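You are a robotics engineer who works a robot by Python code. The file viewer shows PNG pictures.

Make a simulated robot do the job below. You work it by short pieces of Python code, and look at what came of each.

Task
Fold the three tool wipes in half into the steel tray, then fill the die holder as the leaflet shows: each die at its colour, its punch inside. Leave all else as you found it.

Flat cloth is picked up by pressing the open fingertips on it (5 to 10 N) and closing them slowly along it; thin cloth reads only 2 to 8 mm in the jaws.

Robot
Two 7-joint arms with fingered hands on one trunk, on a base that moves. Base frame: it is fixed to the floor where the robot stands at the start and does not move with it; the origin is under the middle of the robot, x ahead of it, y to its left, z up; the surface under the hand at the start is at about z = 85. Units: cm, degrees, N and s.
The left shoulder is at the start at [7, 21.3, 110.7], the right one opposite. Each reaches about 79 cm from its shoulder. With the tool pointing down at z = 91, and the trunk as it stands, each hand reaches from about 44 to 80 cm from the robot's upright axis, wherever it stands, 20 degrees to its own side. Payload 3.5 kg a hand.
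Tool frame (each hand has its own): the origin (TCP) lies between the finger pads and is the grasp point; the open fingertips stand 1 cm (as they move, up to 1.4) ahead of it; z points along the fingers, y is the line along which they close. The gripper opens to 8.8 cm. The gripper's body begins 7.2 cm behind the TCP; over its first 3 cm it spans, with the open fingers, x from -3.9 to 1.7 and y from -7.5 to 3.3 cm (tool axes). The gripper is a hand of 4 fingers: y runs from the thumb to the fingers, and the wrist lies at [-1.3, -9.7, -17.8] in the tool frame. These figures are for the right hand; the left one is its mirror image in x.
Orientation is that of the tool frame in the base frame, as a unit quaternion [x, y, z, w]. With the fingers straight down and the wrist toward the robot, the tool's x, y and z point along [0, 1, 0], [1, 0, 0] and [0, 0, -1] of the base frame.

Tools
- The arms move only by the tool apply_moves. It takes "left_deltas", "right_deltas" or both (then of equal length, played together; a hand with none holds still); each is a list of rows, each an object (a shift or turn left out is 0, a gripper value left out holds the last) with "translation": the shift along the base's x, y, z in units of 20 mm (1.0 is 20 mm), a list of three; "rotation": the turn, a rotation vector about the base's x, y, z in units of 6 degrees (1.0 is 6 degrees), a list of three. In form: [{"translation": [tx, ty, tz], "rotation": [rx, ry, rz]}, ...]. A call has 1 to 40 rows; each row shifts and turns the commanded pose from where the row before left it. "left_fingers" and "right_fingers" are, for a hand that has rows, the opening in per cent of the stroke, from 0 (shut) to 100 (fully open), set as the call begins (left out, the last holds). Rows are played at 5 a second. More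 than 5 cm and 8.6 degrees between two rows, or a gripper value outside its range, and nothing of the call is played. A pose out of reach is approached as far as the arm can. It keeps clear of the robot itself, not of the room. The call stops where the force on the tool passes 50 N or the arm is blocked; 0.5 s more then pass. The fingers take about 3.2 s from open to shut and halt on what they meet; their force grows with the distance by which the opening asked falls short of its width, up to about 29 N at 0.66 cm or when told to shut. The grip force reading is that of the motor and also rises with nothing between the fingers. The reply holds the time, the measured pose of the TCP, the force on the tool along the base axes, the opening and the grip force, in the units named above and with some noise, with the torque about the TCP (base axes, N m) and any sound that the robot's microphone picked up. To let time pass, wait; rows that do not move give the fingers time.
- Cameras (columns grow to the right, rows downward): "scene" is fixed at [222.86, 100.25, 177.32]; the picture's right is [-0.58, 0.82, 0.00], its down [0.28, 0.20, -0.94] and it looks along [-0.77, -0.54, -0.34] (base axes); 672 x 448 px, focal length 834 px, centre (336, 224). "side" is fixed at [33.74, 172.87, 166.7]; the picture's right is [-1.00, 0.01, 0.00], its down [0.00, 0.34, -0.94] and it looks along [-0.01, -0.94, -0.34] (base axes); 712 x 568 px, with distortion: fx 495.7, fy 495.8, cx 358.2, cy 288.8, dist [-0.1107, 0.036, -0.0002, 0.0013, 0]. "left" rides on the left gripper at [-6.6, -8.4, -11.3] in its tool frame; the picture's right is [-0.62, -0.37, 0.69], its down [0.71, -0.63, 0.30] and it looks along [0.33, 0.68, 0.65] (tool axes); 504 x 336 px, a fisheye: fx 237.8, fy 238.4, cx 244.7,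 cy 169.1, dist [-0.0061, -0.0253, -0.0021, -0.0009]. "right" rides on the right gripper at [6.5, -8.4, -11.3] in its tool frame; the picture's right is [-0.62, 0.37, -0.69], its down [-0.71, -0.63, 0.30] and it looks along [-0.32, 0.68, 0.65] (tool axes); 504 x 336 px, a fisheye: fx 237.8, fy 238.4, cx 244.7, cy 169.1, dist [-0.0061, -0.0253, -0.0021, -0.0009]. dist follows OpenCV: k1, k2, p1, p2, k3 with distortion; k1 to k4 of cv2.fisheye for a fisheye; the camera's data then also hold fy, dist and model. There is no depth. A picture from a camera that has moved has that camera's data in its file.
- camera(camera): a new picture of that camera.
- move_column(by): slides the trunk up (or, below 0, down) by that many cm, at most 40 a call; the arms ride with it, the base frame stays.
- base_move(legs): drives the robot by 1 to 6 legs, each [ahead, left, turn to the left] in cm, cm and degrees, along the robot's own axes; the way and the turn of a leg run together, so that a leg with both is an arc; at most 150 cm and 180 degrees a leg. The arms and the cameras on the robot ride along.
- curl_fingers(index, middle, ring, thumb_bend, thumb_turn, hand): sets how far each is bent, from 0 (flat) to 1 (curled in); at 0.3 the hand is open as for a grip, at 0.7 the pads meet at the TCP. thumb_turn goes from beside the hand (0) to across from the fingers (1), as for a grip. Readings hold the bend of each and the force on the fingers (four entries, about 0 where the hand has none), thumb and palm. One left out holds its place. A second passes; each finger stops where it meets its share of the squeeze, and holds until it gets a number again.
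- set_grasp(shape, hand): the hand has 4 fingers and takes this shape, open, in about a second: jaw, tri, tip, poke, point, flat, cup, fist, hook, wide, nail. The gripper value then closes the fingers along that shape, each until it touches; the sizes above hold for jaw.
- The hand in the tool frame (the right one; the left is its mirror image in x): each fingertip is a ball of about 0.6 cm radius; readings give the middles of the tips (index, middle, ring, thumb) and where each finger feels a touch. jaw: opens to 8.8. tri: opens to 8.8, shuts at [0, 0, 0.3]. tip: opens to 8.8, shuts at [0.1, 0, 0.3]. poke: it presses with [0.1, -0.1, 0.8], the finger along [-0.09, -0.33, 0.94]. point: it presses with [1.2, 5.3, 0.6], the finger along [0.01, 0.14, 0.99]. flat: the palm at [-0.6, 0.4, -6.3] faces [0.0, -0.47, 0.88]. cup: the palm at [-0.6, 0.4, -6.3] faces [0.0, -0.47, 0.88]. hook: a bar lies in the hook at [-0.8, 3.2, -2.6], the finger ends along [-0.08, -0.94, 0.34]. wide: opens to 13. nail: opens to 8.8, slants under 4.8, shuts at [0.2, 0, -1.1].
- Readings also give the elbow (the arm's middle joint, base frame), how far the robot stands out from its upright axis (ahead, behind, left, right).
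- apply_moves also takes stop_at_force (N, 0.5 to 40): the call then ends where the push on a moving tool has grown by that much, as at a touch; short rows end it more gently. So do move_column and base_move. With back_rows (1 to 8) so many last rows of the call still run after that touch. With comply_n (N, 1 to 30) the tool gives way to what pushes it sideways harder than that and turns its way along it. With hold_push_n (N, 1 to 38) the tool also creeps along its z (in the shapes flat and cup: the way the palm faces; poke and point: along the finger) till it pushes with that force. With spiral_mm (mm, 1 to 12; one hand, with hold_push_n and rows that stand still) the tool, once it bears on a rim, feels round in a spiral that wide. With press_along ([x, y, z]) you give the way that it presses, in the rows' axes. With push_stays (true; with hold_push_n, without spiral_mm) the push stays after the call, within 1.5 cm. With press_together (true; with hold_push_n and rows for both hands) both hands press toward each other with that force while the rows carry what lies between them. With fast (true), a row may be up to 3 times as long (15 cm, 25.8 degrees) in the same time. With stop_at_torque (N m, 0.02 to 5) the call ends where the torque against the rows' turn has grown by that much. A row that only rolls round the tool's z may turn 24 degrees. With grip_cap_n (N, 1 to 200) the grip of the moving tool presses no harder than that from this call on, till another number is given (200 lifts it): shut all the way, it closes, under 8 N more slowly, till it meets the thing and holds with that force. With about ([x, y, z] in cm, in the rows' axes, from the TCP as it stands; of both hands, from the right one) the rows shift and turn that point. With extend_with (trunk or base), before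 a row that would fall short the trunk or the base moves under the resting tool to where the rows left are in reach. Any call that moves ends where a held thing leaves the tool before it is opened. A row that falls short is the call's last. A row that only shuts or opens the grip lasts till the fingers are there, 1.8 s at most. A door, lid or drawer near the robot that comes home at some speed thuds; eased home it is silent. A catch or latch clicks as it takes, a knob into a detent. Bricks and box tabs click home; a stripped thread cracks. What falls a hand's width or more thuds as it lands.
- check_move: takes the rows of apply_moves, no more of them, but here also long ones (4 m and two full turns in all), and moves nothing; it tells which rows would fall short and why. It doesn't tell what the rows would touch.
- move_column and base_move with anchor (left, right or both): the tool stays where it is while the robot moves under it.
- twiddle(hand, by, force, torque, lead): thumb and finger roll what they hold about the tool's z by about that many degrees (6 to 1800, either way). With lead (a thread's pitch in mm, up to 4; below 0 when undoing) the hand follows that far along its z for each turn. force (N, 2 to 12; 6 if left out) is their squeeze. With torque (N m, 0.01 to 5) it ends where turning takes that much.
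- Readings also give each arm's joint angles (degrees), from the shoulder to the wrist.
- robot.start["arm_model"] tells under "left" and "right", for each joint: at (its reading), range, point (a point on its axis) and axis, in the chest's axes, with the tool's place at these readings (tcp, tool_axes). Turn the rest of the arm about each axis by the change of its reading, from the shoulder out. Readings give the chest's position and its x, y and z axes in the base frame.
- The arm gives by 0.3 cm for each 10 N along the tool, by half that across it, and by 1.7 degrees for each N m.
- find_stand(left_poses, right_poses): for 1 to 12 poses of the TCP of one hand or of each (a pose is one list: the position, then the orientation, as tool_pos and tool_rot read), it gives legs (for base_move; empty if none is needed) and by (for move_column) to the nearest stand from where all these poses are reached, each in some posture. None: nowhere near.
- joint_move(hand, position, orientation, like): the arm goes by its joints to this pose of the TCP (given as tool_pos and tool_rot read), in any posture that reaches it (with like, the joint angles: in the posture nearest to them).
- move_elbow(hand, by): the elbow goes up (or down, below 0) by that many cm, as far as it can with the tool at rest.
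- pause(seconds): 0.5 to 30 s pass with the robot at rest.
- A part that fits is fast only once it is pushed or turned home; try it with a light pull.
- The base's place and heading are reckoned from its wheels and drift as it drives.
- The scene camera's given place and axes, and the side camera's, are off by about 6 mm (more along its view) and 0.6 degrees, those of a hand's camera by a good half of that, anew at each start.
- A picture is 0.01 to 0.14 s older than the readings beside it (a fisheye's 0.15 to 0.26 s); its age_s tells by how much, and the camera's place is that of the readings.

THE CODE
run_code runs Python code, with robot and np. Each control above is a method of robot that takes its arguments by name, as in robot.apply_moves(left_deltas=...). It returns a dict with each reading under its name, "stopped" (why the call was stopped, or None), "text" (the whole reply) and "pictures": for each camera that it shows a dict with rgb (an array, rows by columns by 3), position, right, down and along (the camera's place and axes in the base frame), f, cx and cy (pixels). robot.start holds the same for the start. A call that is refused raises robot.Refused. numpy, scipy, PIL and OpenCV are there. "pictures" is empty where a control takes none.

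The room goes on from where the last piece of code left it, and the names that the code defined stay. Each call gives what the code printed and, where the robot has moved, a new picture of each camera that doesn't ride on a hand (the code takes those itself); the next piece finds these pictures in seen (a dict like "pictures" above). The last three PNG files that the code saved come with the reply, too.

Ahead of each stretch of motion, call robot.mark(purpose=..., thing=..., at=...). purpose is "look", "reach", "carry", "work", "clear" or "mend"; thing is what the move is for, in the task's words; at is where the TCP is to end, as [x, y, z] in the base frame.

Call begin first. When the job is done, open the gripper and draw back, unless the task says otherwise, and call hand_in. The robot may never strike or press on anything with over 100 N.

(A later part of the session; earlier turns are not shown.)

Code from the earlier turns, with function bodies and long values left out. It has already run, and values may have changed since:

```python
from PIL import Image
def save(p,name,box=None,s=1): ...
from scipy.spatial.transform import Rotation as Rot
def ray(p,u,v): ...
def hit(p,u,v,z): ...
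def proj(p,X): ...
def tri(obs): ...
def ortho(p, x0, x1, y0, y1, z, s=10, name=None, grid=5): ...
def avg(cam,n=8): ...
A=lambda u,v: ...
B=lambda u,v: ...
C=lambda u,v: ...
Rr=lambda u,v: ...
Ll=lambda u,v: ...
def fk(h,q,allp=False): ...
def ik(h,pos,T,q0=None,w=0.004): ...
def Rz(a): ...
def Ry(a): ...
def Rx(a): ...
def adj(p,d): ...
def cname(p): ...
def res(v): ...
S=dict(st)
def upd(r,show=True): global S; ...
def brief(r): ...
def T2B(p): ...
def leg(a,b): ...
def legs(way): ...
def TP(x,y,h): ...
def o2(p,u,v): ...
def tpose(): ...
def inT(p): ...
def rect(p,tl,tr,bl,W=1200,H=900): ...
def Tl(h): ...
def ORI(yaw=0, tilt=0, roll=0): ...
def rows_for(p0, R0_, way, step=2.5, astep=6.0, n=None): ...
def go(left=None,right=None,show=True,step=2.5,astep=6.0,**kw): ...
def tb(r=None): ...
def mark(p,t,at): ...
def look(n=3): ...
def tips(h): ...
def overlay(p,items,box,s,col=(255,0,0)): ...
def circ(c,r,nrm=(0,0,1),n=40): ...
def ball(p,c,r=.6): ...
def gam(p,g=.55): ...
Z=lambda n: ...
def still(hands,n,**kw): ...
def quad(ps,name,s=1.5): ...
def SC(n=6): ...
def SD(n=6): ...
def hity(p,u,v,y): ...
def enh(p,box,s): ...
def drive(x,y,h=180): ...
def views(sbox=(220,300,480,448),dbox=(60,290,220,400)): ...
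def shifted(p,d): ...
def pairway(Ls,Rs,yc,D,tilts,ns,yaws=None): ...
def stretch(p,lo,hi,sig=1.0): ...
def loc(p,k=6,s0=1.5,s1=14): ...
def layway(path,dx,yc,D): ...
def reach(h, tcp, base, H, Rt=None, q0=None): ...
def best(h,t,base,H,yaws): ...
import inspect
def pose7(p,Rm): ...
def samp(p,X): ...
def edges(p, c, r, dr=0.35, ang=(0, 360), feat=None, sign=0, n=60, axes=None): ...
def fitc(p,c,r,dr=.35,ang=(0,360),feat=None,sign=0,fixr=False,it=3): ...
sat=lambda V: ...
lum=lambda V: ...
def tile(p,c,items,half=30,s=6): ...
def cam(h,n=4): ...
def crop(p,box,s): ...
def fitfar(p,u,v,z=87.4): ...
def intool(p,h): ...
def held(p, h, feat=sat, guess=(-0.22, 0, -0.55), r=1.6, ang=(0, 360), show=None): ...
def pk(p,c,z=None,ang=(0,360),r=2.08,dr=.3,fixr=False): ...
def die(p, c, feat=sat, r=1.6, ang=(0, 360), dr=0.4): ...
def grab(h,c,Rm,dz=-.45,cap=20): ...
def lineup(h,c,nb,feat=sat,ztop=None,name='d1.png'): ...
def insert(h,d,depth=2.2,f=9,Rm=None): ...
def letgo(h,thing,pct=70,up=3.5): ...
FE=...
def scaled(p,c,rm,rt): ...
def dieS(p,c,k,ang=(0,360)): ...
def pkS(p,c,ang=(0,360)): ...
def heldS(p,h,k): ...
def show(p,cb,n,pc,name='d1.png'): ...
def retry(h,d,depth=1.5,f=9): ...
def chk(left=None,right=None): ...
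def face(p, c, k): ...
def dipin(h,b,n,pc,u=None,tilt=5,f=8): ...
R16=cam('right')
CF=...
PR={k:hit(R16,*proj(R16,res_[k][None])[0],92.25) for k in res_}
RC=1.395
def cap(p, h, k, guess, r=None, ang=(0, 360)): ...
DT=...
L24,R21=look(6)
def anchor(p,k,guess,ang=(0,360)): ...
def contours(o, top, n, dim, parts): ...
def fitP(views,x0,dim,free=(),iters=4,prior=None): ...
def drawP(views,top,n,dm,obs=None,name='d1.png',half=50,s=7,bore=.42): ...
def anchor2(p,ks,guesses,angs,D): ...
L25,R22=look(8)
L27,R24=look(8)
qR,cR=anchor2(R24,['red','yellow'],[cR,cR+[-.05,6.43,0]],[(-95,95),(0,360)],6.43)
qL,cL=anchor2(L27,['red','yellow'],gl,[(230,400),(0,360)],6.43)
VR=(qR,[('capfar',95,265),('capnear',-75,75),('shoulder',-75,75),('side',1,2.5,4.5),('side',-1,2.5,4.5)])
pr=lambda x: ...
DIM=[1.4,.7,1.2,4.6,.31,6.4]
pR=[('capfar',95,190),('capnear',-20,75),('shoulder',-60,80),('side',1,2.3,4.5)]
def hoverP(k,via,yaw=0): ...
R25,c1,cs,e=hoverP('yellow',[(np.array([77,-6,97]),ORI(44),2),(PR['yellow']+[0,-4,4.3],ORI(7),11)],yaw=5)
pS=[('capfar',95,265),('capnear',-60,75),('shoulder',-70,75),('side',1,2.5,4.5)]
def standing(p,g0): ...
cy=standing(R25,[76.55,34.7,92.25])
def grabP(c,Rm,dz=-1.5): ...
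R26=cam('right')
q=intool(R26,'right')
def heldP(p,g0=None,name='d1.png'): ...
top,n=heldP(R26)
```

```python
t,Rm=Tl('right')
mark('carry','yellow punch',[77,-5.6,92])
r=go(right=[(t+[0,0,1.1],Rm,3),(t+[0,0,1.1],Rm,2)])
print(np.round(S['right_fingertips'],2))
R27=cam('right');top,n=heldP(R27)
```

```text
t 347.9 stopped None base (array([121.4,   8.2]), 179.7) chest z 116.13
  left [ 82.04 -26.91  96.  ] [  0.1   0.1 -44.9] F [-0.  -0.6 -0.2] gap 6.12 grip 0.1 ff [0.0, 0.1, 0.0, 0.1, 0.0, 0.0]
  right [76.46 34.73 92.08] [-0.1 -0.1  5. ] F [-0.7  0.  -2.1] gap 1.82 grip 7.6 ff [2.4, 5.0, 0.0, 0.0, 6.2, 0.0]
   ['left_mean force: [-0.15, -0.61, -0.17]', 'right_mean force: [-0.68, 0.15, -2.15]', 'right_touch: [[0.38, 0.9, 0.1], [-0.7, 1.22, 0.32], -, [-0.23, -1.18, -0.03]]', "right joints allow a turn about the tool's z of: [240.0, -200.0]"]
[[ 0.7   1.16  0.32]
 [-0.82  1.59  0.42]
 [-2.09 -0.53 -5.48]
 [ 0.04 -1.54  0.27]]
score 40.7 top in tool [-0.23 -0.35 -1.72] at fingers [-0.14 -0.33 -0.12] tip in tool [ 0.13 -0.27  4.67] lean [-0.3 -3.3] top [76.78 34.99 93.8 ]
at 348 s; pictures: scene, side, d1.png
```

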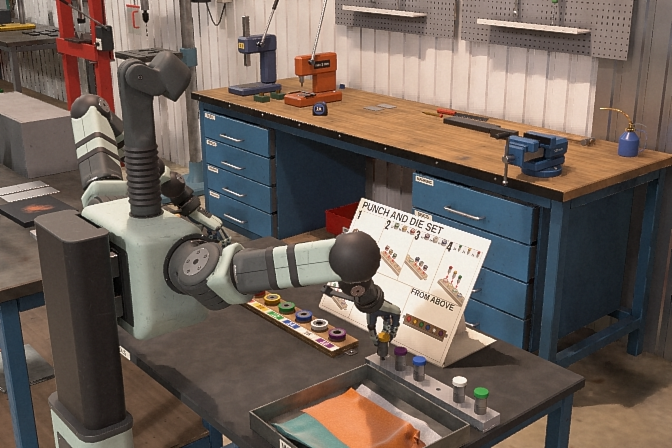

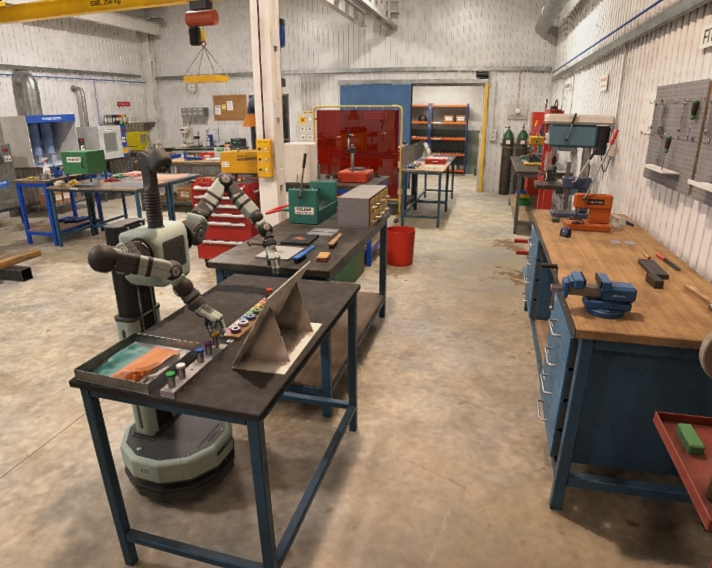

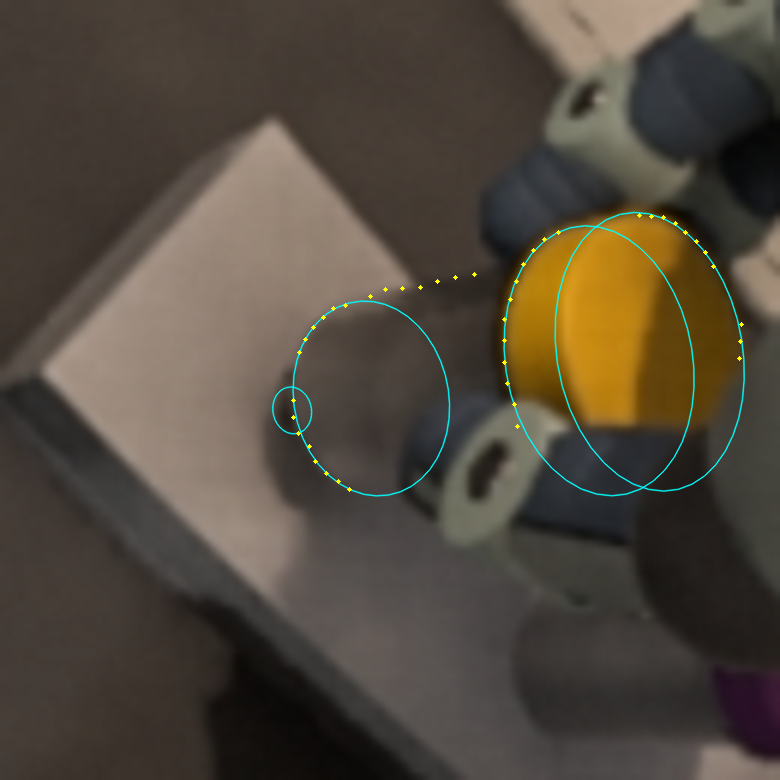

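```python
def upright(nt,yaw):
    Rm=ORI(yaw);return Rot.from_rotvec(np.cross(Rm@nt,[0,0,-1.])).as_matrix()@Rm
def carryP(k,top,n,yaw,zt,via=(),h=.9):
    t,R0_=Tl('right');nt=R0_.T@n;tipt=R0_.T@(top+6.4*n-t);Rm=upright(nt,yaw)
    e=DT[k]-Rm@tipt;dy=np.sign(t[1]-e[1])
    out=max(0,89.2-(top+6.4*n)[2])
    wr=[(t+[0,0,out],R0_,max(2,int(round(out/.9)))),(np.r_[t[:2],zt],R0_,2)]+[(np.array(v),upright(nt,y),m) for v,y,m in via]
    last=wr[-1][0];pre=e+[0,4*dy,3.2]
    wr+=[(pre,upright(nt,yaw-3),int(np.ceil(np.linalg.norm(pre-last)/3.2))),(e+[0,.6*dy,1.9],Rm,2),(e+[0,0,h],Rm,2),(e+[0,0,h],Rm,2)]
    assert chk(right=wr)
    mark('carry',k+' punch',e-[0,0,1.8])
    r=go(right=wr);print(np.round(S['right_fingertips'],2))
    t,Rm=Tl('right');return t+Rm@(tipt-6.4*nt),Rm@nt
def aim(k,top,n,ang=(-100,100),zd=None):
    p=cam('right',8);t,Rm=Tl('right')
    az=np.degrees(np.arctan2(*(p['position']-DT[k])[[1,0]]))
    c1,r1,e,E=fitc(p,DT[k],1.6,.4,ang=(az+ang[0],az+ang[1]),feat=FE[k],sign=1);c=scaled(p,c1,r1,1.598)
    print('die',c1.round(2),round(r1,3),round(e,3),'by size',c.round(2))
    top,n=heldP(p,top);tip=top+6.4*n
    return p,c1,c,top,n,tip
top,n=carryP('yellow',top,n,40,96.5)
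R28,c1,c,top,n,tip=aim('yellow',top,n)
print('tip-bore',(tip-c1).round(2),(tip-c).round(2))
L28=cam('left',6)
Image.fromarray(np.hstack([tile(L28,cL+[-.08,6.43,1],[],22,16),tile(R28,c+[0,0,1],[],22,16)])).save('cmp.png')
```

```text
['every row is in reach']
t 353.2 stopped None base (array([121.4,   8.2]), 179.7) chest z 116.1
  left [ 82.05 -27.01  95.95] [  0.2   0.  -44.9] F [-0.1 -0.7 -0.3] gap 6.12 grip 0.1 ff [0.0, 0.0, 0.0, 0.1, 0.0, 0.0]
  right [77.09 -5.88 94.3 ] [ 3.2  0.5 40.2] F [ 0.3 -0.2 -2. ] gap 1.75 grip 7.7 ff [1.8, 6.3, 0.0, 0.0, 6.2, 0.0]
   ['left_mean force: [-0.24, -0.54, -0.33]', 'right_mean force: [0.11, 0.04, -2.2]', 'right_touch: [[0.41, 0.78, 0.15], [-0.68, 1.13, 0.21], -, [-0.06, -1.19, -0.11]]', "right joints allow a turn about the tool's z of: [20.0, -110.0]"]
[[ 0.74  1.07  0.28]
 [-0.81  1.57  0.26]
 [-2.09 -0.53 -5.48]
 [ 0.04 -1.54  0.27]]
die [77.18 -5.5  88.75] 1.606 0.005 by size [77.24 -5.5  88.84]
score 43.0 top in tool [-0.35 -0.27 -1.67] at fingers [-0.25 -0.32 -0.07] tip in tool [ 0.05 -0.48  4.71] lean [2.2 1.2] top [77.11 -5.52 95.99]
tip-bore [0.18 0.11 0.85] [0.12 0.12 0.76]
at 353 s; pictures: scene, side, d1.png, cmp.png
```

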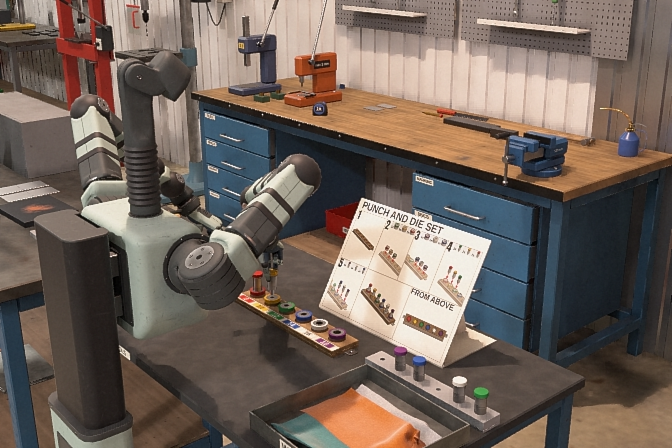

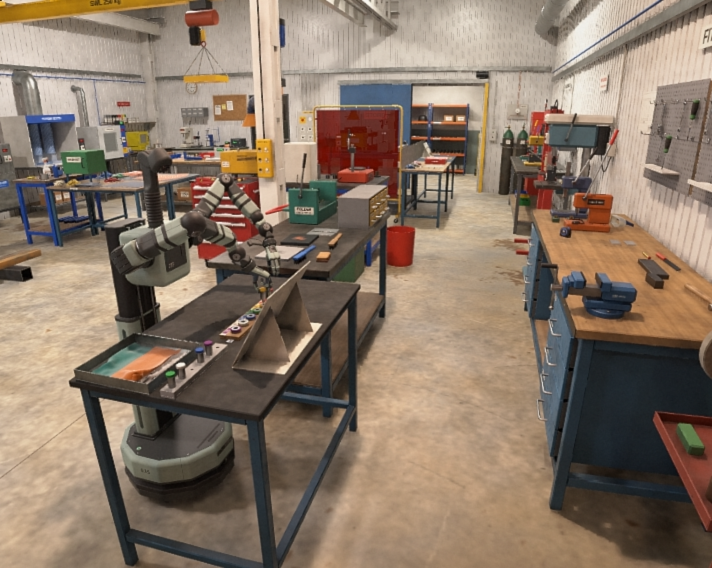

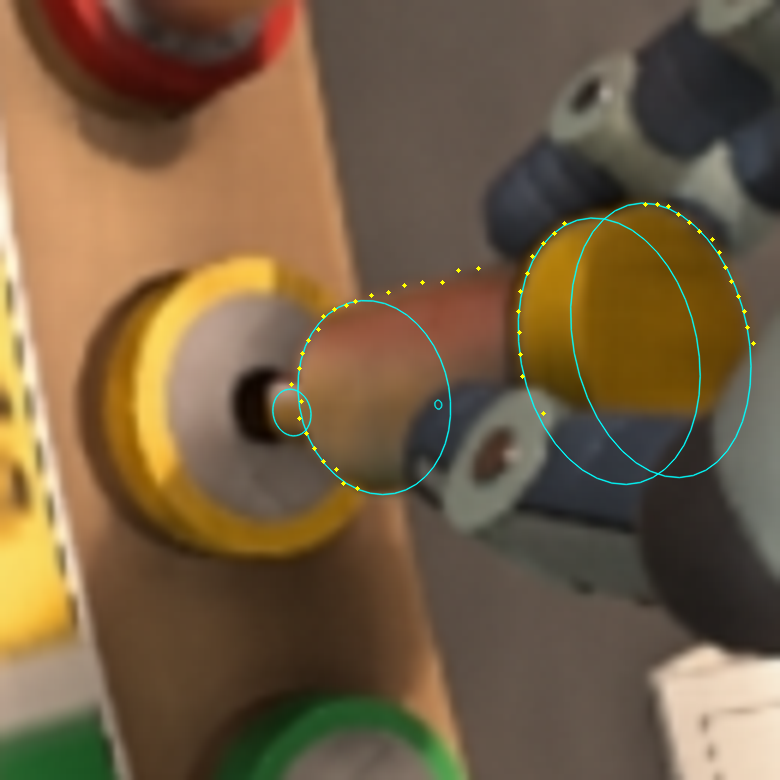

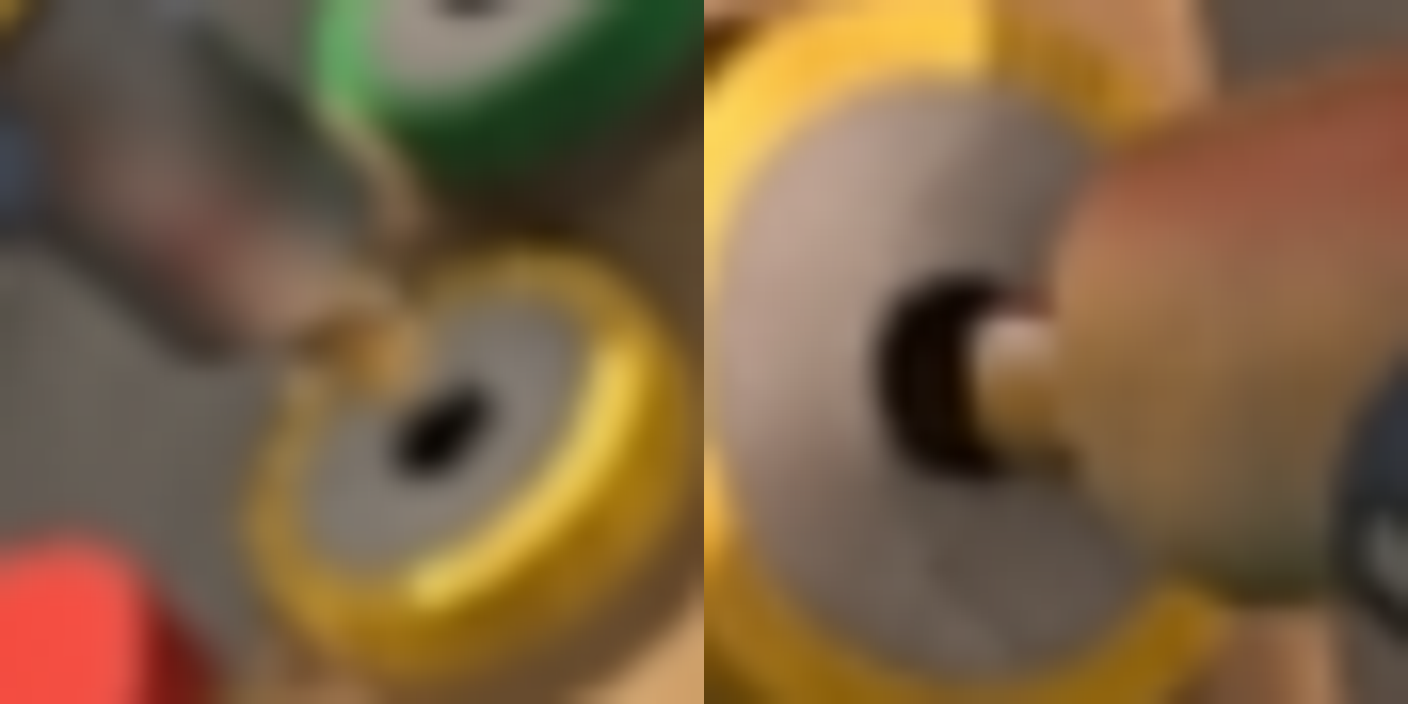

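```python
def lowerP(off,f=3):
    t,Rm=Tl('right');d=-np.r_[off[:2],0];h=off[2]
    r=go(right=[(t+d+[0,0,-max(0,h-.5)],Rm,2),(t+d+[0,0,-h-.5],Rm,5),(t+d+[0,0,-h-2.4],Rm,5)],stop_at_force=f)
    sank=(t-Tl('right')[0]);print('sank',sank.round(2),'tip depth',round(sank[2]-h,2));return sank[2]-h
dep=lowerP(np.array([.11,.1,.8]))
R29=cam('right',6)
Image.fromarray(tile(R29,c+[0,0,2.5],[],60,6)).save('d1.png')
```

```text
t 356.2 stopped stopped in row 12 (right hand): the force on the tool changed by as much as was asked; the commanded pose now lies on the row's line, as far along as the tool got base (array([121.4,   8.2]), 179.7) chest z 116.09
  left [ 82.02 -27.    95.94] [  0.2   0.  -44.9] F [ 0.  -0.5 -0.4] gap 6.12 grip 0.1 ff [0.0, 0.0, 0.0, 0.0, 0.1, 0.0]
  right [76.94 -5.92 91.75] [ 3.2  0.5 40. ] F [-0.1  0.2 -2. ] gap 1.78 grip 8.2 ff [1.1, 5.7, 0.1, 0.1, 6.2, 0.0]
   ['right_touch: [[0.43, 0.67, 0.27], [-0.67, 1.03, 0.22], -, [-0.18, -1.23, 0.06]]', "right joints allow a turn about the tool's z of: [20.0, -110.0]", "stopped in row 12 (right hand): the force on the tool changed by as much as was asked; the commanded pose now lies on the row's line, as far along as the tool got"]
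sank [0.14 0.04 2.55] tip depth 1.75
at 356 s; pictures: scene, side, d1.png
```

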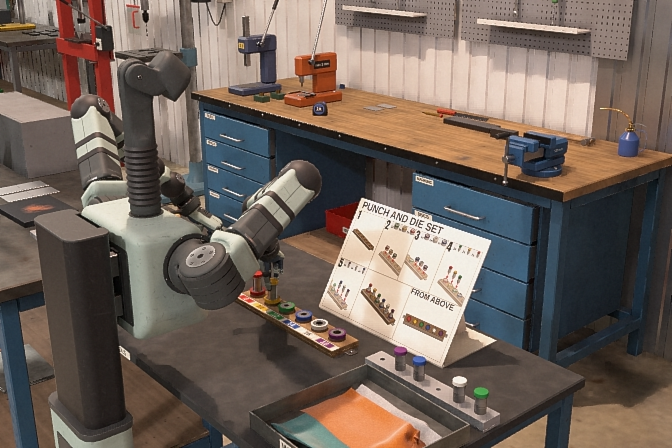

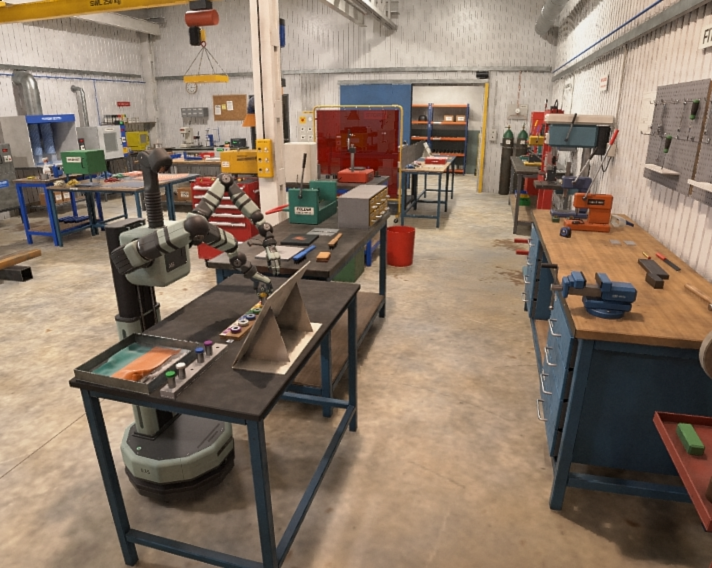

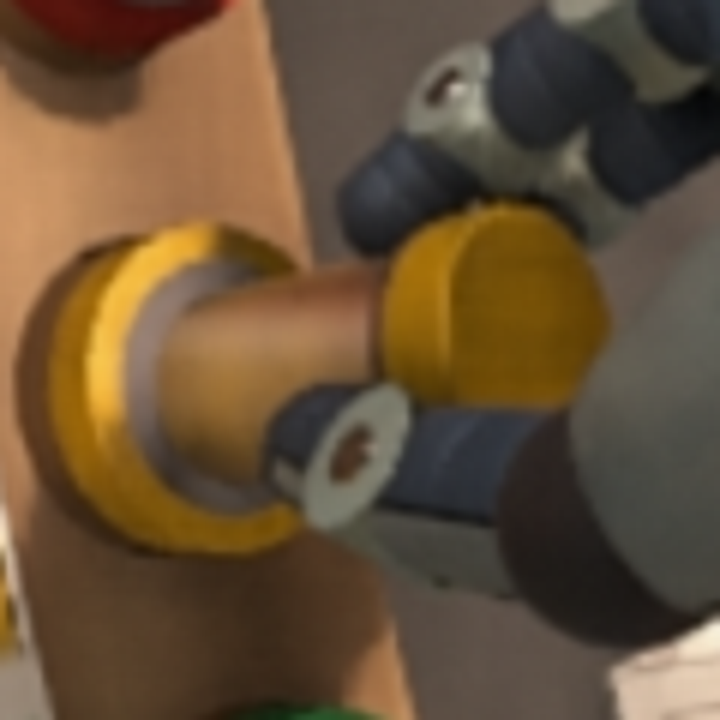

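```python
def letgoP(k,yaw):
    t,Rm=Tl('right')
    mark('clear',k+' punch',t+[0,0,4.3])
    return go(right=[(t,Rm,1),(t+[0,0,4.3],ORI(yaw),2)],right_fingers=52)
def hoverP(k,via,yaw=0):
    mark('reach',k+' punch',PR[k]-[0,0,1.5])
    o=-ORI(yaw)@np.array([.4,-.15,0])
    wr=via+[(PR[k]+o+[0,0,2.6],ORI(yaw),2),(PR[k]+o+[0,0,2.6],ORI(yaw),1)]
    assert chk(right=wr)
    r=go(right=wr)
    p=cam('right');return p,standing(p,PR[k]+[.1,0,.1])
def grabP(c,Rm,dz=-1.6):
    r=go(right=[(np.array(c)+[0,0,dz]-Rm@np.array([.4,-.15,0]),Rm,3)],stop_at_force=6)
    if r['stopped']:return r
    r=still(['right'],5,right_fingers=0,grip_cap_n=8);print(np.round(S['right_fingertips'],2))
    return r
r=letgoP('yellow',40)
R30,cg=hoverP('green',[(np.array([77,0,97]),ORI(36),2),(np.array([76.5,35,97.3]),ORI(8),10),(PR['green']+[0,-4,4.5],ORI(-8),6)],yaw=-10)
print(cg-PR['green'])
```

```text
t 358.6 stopped None base (array([121.4,   8.2]), 179.7) chest z 116.1
  left [ 82.03 -27.03  95.95] [  0.2   0.  -44.9] F [-0.1 -0.5 -0.4] gap 6.12 grip 0.0 ff [0.1, 0.0, 0.0, 0.0, 0.0, 0.0]
  right [76.92 -5.96 96.09] [ 0.3 -0.1 40.1] F [ 0.2 -0.4 -0.2] gap 4.56 grip 0.1 ff [0.1, 0.0, 0.0, 0.0, 0.0, 0.0]
   ["right joints allow a turn about the tool's z of: [30.0, -110.0]"]
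['every row is in reach']
t 363.8 stopped None base (array([121.4,   8.2]), 179.7) chest z 116.13
  left [ 82.09 -26.85  96.02] [  0.    0.  -44.9] F [-0.1 -0.7 -0.4] gap 6.12 grip 0.0 ff [0.0, 0.0, 0.1, 0.0, 0.0, 0.1]
  right [76.23 62.92 94.8 ] [ -0.3   0.1 -10.1] F [-0.1 -0.2 -0.3] gap 4.56 grip 0.0 ff [0.0, 0.0, 0.0, 0.1, 0.0, 0.0]
   ["right joints allow a turn about the tool's z of: [120.0, -100.0]"]
 top [76.33 62.31 92.28] lean [-0. -0.] tip [76.33 62.3  85.88] dim [1.4  0.7  1.2  4.6  0.31 6.4 ] res px 0.22
 top [76.33 62.3  92.28] lean [-0. -0.] tip [76.33 62.3  85.88] dim [1.4  0.7  1.2  4.6  0.31 6.4 ] res px 0.21
[ 0.03097751 -0.24389036  0.03019615]
at 364 s; pictures: scene, side, cmp.png
```

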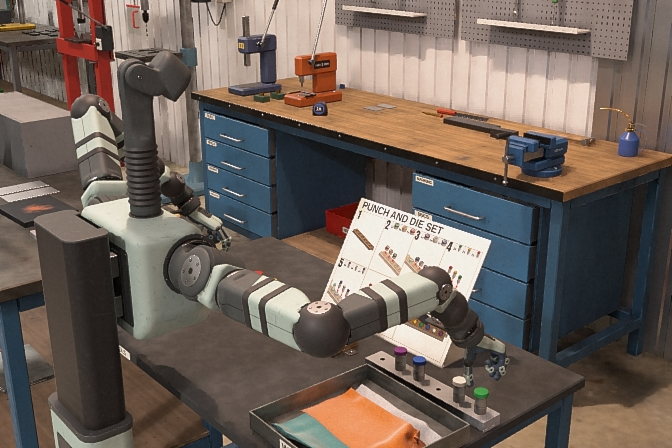

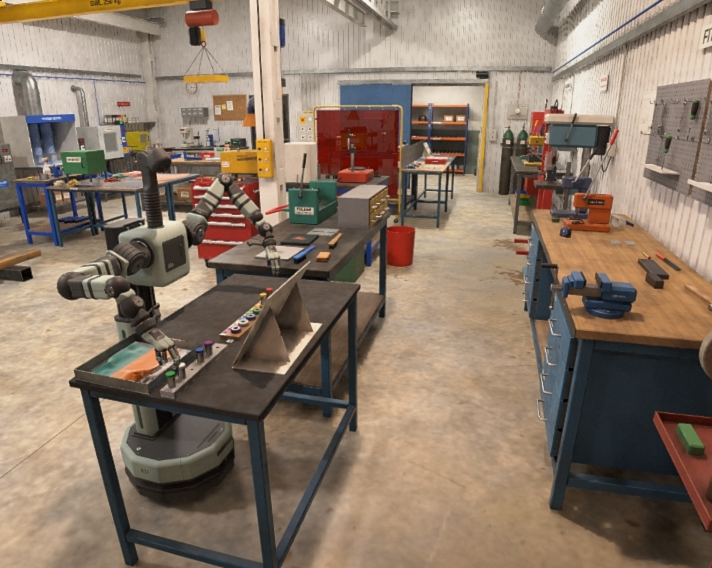

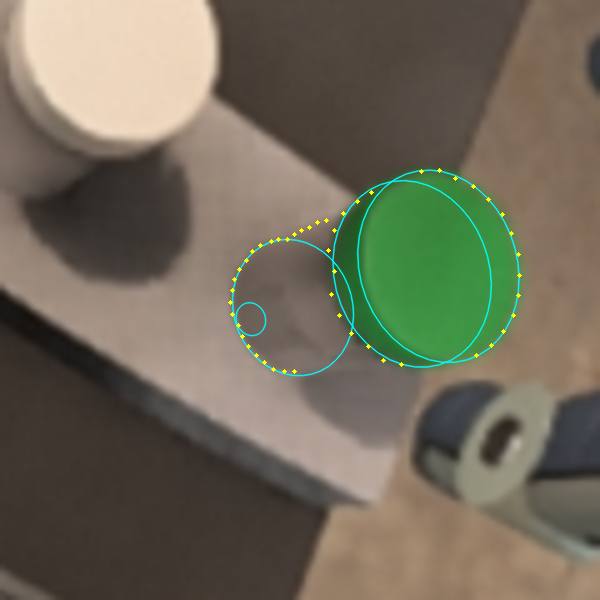

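```python
r=grabP(cg,ORI(-10))
R31=cam('right');top,n=heldP(R31)
```

```text
t 365.9 stopped None base (array([121.4,   8.2]), 179.7) chest z 116.13
  left [ 82.09 -26.85  96.02] [  0.    0.  -44.9] F [-0.1 -0.7 -0.4] gap 6.12 grip 0.0 ff [0.0, 0.1, 0.1, 0.0, 0.0, 0.0]
  right [76.31 62.71 90.69] [  0.1  -0.2 -10.1] F [ 0.3 -0.  -0.1] gap 4.56 grip 0.0 ff [0.0, 0.0, 0.0, 0.1, 0.0, 0.0]
   ["right joints allow a turn about the tool's z of: [120.0, -100.0]"]
t 368.6 stopped None base (array([121.4,   8.2]), 179.7) chest z 116.13
  left [ 82.08 -26.83  96.03] [  0.    0.  -44.9] F [-0.1 -0.7 -0.4] gap 6.12 grip 0.1 ff [0.1, 0.1, 0.0, 0.0, 0.0, 0.0]
  right [76.26 62.74 90.62] [  0.1  -0.1 -10.1] F [-1.2 -0.2 -0.1] gap 1.85 grip 7.4 ff [4.2, 3.5, 0.0, 0.0, 5.9, 0.0]
   ['left_mean force: [-0.25, -0.59, -0.38]', 'right_mean force: [-0.61, 0.15, -0.09]', 'right_touch: [[0.59, 1.03, 0.14], [-0.48, 1.07, 0.3], -, [-0.02, -1.29, -0.06]]', "right joints allow a turn about the tool's z of: [120.0, -100.0]"]
[[ 0.73  1.39  0.24]
 [-0.71  1.42  0.25]
 [-2.09 -0.5  -5.44]
 [ 0.02 -1.7   0.19]]
score 36.0 top in tool [ 0.48 -0.55 -1.91] at fingers [ 0.46 -0.49 -0.31] tip in tool [ 0.39 -0.31  4.49] lean [-1.9  1.3] top [76.72 62.16 92.53]
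at 369 s; pictures: scene, side, d1.png
```

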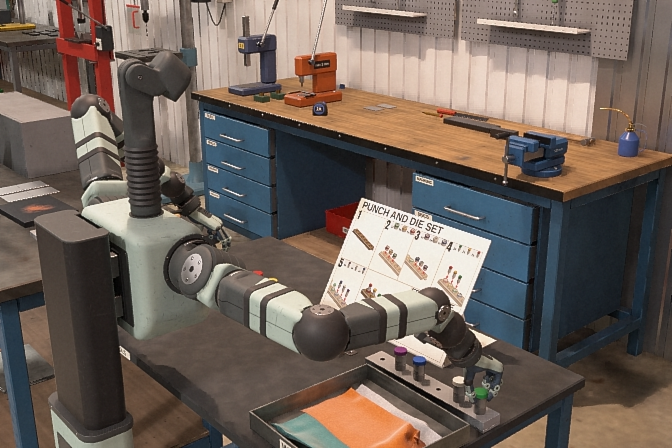

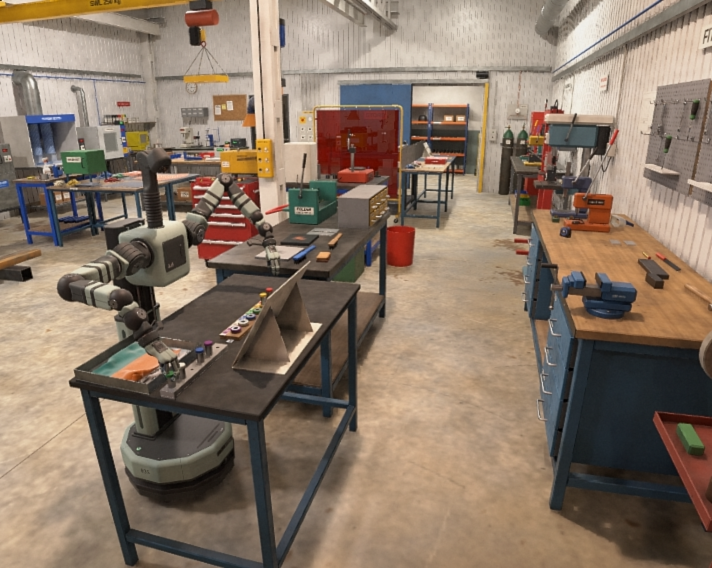

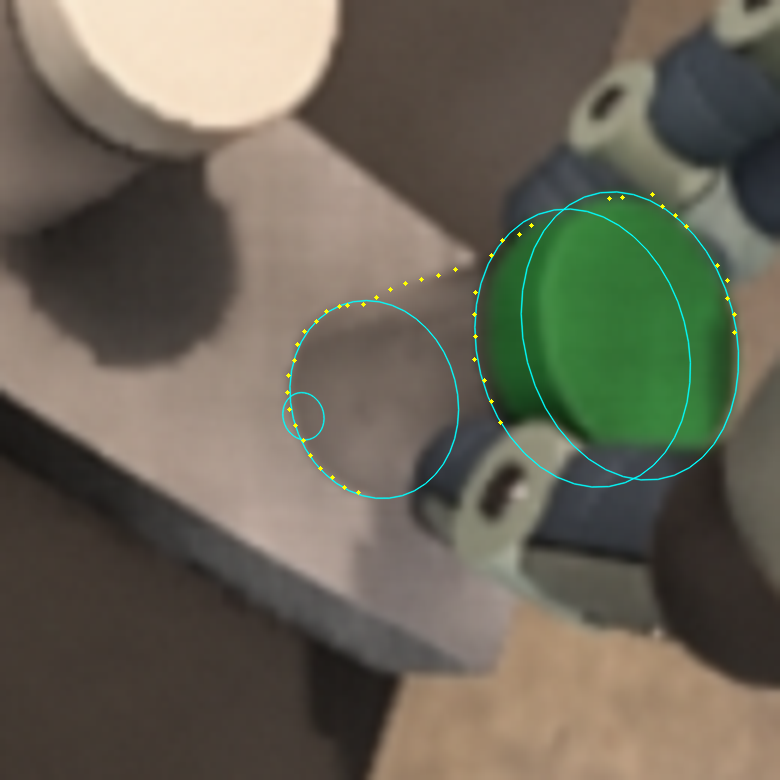

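```python
src=inspect.getsource(fitP)
src=src.replace("def fitP(views,x0,dim,free=(),iters=4,prior=None):","def fitP(views,x0,dim,free=(),iters=4,prior=None):")
src=src.replace("g=np.linalg.norm(np.gradient(V,.1,axis=1),axis=-1);j=g.argmax(1)",
"""g=np.linalg.norm(np.gradient(V,.1,axis=1),axis=-1)
            if KCOL[0] in CF and KCOL[0]!='white':
                isc=np.concatenate([np.full({'capfar':14,'capnear':12,'shoulder':16,'side':8,'tipend':6,'tipside':3}[q[0]],q[0].startswith('cap')) for q in parts])
                g[isc]=1.5*np.abs(np.gradient(CF[KCOL[0]](V),.1,axis=1))[isc]
            j=g.argmax(1)""")
KCOL=['green'];exec(src)
# recheck on the standing red punch and the known hovers
KCOL[0]='red'
q_,c_=anchor2(R24,['red','yellow'],[cR,cR+[-.05,6.43,0]],[(-95,95),(0,360)],6.43)
fitP([(q_,VR[1])],np.r_[0,0,4.6,0,0],DIM,free=(0,1,2,3),prior=pr)
for p,g0 in((R21,[.3,0,7.8]),(R22,[-.1,-.05,6.9])):
    q_,c_=anchor2(p,['red','yellow'],[cR,cR+[-.05,6.43,0]],[(-100,100),(0,360)],6.43)
    fitP([(q_,pR)],np.r_[g0,.03,0],DIM)
KCOL[0]='green'
top,n=heldP(R31,name='cmp.png')
assert np.linalg.norm(top-cg)<.6
top,n=carryP('green',top,n,33,99.3,via=[([76.6,36,99.3],8,8)])
R32,c1,c,top,n,tip=aim('green',top,n)
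print('tip-bore',(tip-c1).round(2),(tip-c).round(2))
L32=cam('left',6)
Image.fromarray(np.hstack([tile(L32,cL+[-.08,12.8,1],[],22,16),tile(R32,c+[0,0,1],[],22,16)])).save('cmp.png')
```

```text
red [ 77.22 -11.87  88.77] 1.606 0.01
   yellow [77.15 -5.44 88.77] 1.592 0.007
 anchor [ 77.22 -11.87  88.77] dist 6.43 r scaled [1.606 1.592]
 top [-0.04  0.05  4.63] lean [-0.  0.] tip [-0.04  0.05 -1.77] dim [1.38 0.69 1.2  4.63 0.31 6.4 ] res px 0.08
   red [ 77.24 -11.83  88.77] 1.602 0.006
   yellow [77.19 -5.37 88.77] 1.594 0.009
 anchor [ 77.28 -11.82  88.85] dist 6.459 r scaled [1.595 1.587]
 top [0.52 0.08 8.03] lean [0.2 1. ] tip [0.54 0.19 1.63] dim [1.4  0.7  1.2  4.6  0.31 6.4 ] res px 0.19
   red [ 77.27 -11.86  88.77] 1.606 0.004
   yellow [77.22 -5.41 88.77] 1.599 0.007
 anchor [ 77.31 -11.85  88.84] dist 6.455 r scaled [1.6   1.592]
 top [ 0.01 -0.01  7.07] lean [2.  0.7] tip [0.23 0.07 0.68] dim [1.4  0.7  1.2  4.6  0.31 6.4 ] res px 0.19
score 49.0 top in tool [ 0.27 -0.29 -1.68] at fingers [ 0.3  -0.29 -0.08] tip in tool [ 0.4  -0.29  4.72] lean [-0.2 -1.1] top [76.5  62.42 92.3 ]
['every row is in reach']
t 375.4 stopped None base (array([121.4,   8.2]), 179.7) chest z 116.13
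  left [ 82.05 -26.99  95.94] [  0.2   0.  -44.9] F [-0.3 -0.6 -0.3] gap 6.12 grip 0.0 ff [0.0, 0.0, 0.0, 0.1, 0.1, 0.1]
  right [76.97  0.83 94.42] [ 1.3  0.5 33.1] F [ 0.2 -0.  -2. ] gap 1.56 grip 7.9 ff [4.3, 3.9, 0.0, 0.1, 6.8, 0.0]
   ['left_mean force: [-0.4, -0.57, -0.38]', 'right_mean force: [0.23, -0.12, -2.01]', 'right_touch: [[0.57, 1.09, 0.11], [-0.55, 1.13, 0.22], -, [-0.09, -1.3, -0.04]]', "right joints allow a turn about the tool's z of: [50.0, -140.0]"]
[[ 0.73  1.27  0.37]
 [-0.71  1.42  0.25]
 [-2.18 -0.45 -5.51]
 [-0.07 -1.7   0.3 ]]
die [77.34  0.88 88.75] 1.603 0.005 by size [77.37  0.87 88.8 ]
score 36.6 top in tool [ 0.23 -0.25 -1.62] at fingers [ 0.24 -0.3  -0.02] tip in tool [ 0.26 -0.44  4.78] lean [0.8 1.8] top [77.32  0.74 96.03]
tip-bore [0.07 0.07 0.89] [0.04 0.07 0.84]
at 375 s; pictures: scene, side, d1.png, cmp.png
```

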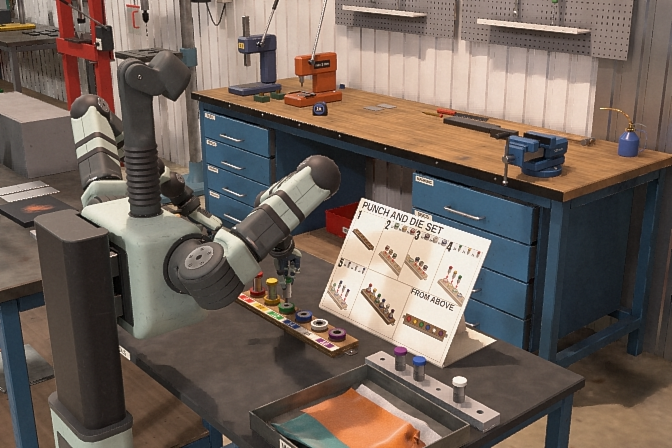

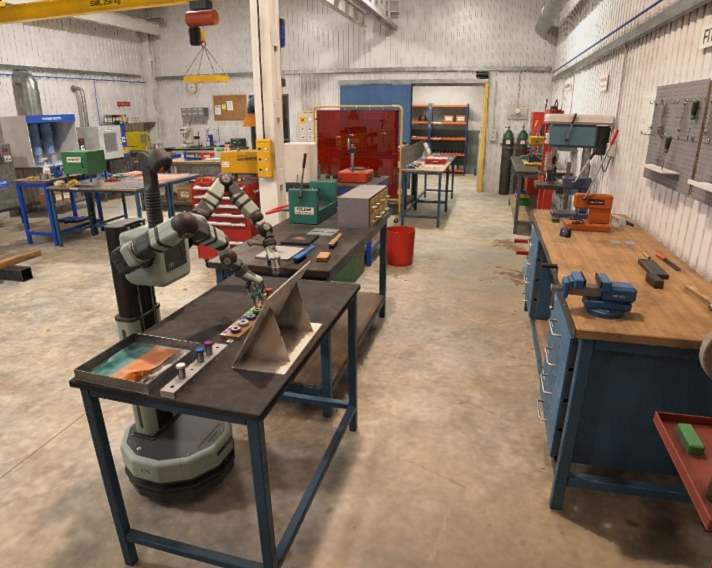

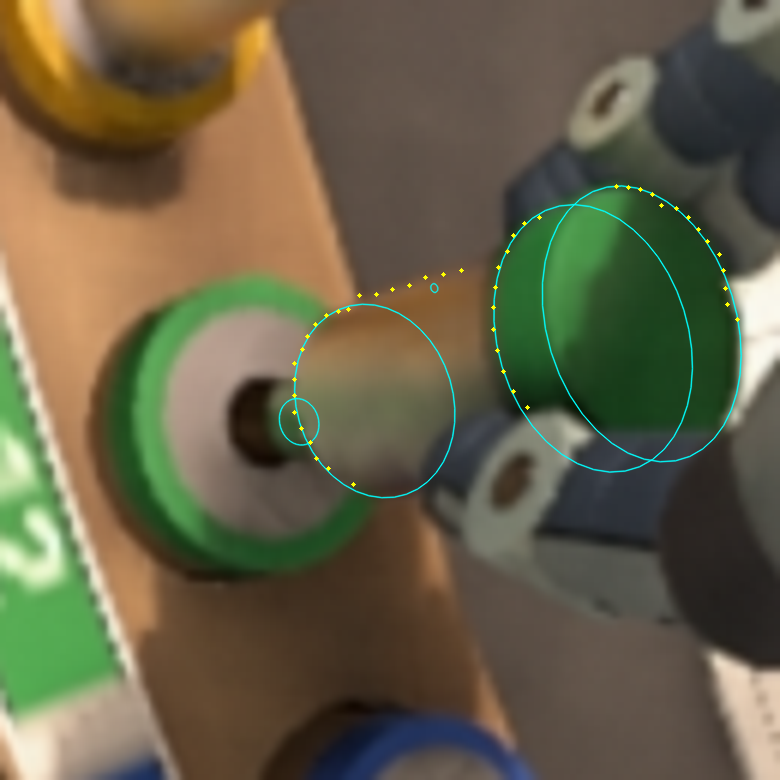

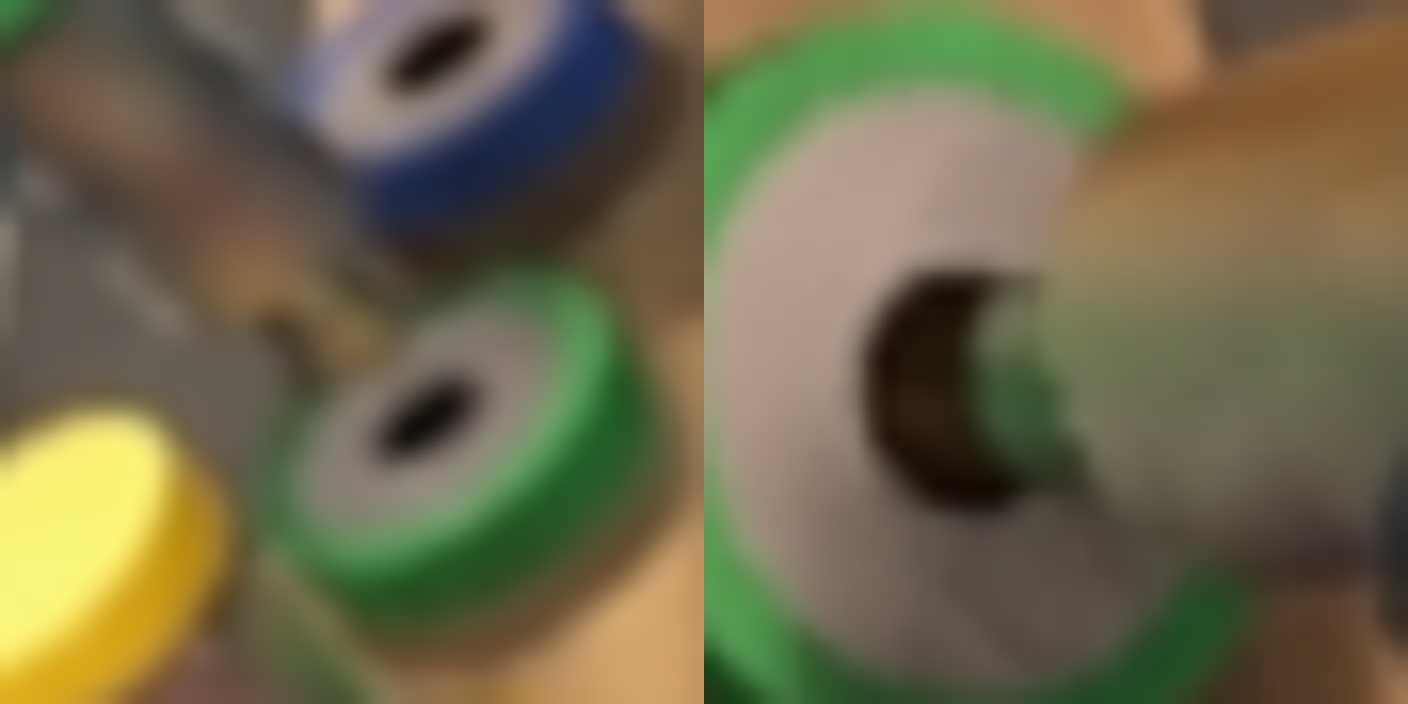

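```python
dep=lowerP(np.array([.05,.07,.86]))
R33=cam('right',6)
Image.fromarray(tile(R33,c+[0,0,2.5],[],60,6)).save('d1.png')
if 1.55<dep<2.1:
    r=letgoP('green',33)
    KCOL[0]='blue'
    R34,cbp=hoverP('blue',[(np.array([77,6,97]),ORI(29),2),(PR['blue']+[0,-4,4.6],ORI(2),11)],yaw=0)
    print(cbp-PR['blue'])
```

```text
t 378.4 stopped stopped in row 12 (right hand): the force on the tool changed by as much as was asked; the commanded pose now lies on the row's line, as far along as the tool got base (array([121.4,   8.2]), 179.7) chest z 116.12
  left [ 82.02 -27.    95.92] [  0.2   0.  -44.9] F [-0.4 -0.6 -0.3] gap 6.12 grip 0.1 ff [0.0, 0.1, 0.0, 0.0, 0.1, 0.1]
  right [76.88  0.81 91.76] [ 1.3  0.5 33. ] F [-0.2 -0.6 -2.1] gap 1.68 grip 7.8 ff [4.8, 3.8, 0.1, 0.0, 7.1, 0.0]
   ['right_touch: [[0.65, 0.97, 0.27], [-0.51, 1.03, 0.35], -, [-0.01, -1.29, 0.02]]', "right joints allow a turn about the tool's z of: [50.0, -140.0]", "stopped in row 12 (right hand): the force on the tool changed by as much as was asked; the commanded pose now lies on the row's line, as far along as the tool got"]
sank [0.09 0.02 2.66] tip depth 1.8
t 380.9 stopped None base (array([121.4,   8.2]), 179.7) chest z 116.13
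  left [ 82.04 -27.    95.94] [  0.2   0.  -44.9] F [-0.2 -0.8 -0.4] gap 6.12 grip 0.0 ff [0.1, 0.0, 0.0, 0.0, 0.0, 0.0]
  right [76.89  0.82 96.12] [ 0.4 -0.2 33. ] F [ 0.2 -0.1 -0.1] gap 4.49 grip 0.2 ff [0.1, 0.1, 0.0, 0.0, 0.0, 0.0]
   ["right joints allow a turn about the tool's z of: [50.0, -140.0]"]
['every row is in reach']
t 384.8 stopped None base (array([121.4,   8.2]), 179.7) chest z 116.09
  left [ 82.08 -26.88  96.03] [  0.1   0.1 -44.9] F [-0.3 -0.7 -0.5] gap 6.12 grip 0.0 ff [0.0, 0.0, 0.0, 0.0, 0.0, 0.0]
  right [76.21 46.08 94.86] [-0.6  0.   0.2] F [-0.   0.1 -0.2] gap 4.49 grip 0.1 ff [0.1, 0.1, 0.0, 0.0, 0.0, 0.1]
   ["right joints allow a turn about the tool's z of: [230.0, -200.0]"]
 top [76.42 45.65 92.35] lean [0. 0.] tip [76.42 45.65 85.95] dim [1.4  0.7  1.2  4.6  0.31 6.4 ] res px 0.15
 top [76.42 45.65 92.35] lean [0. 0.] tip [76.42 45.65 85.95] dim [1.4  0.7  1.2  4.6  0.31 6.4 ] res px 0.11
[ 0.00139538 -0.07050224  0.09869239]
at 385 s; pictures: scene, side, d1.png, cmp.png
```

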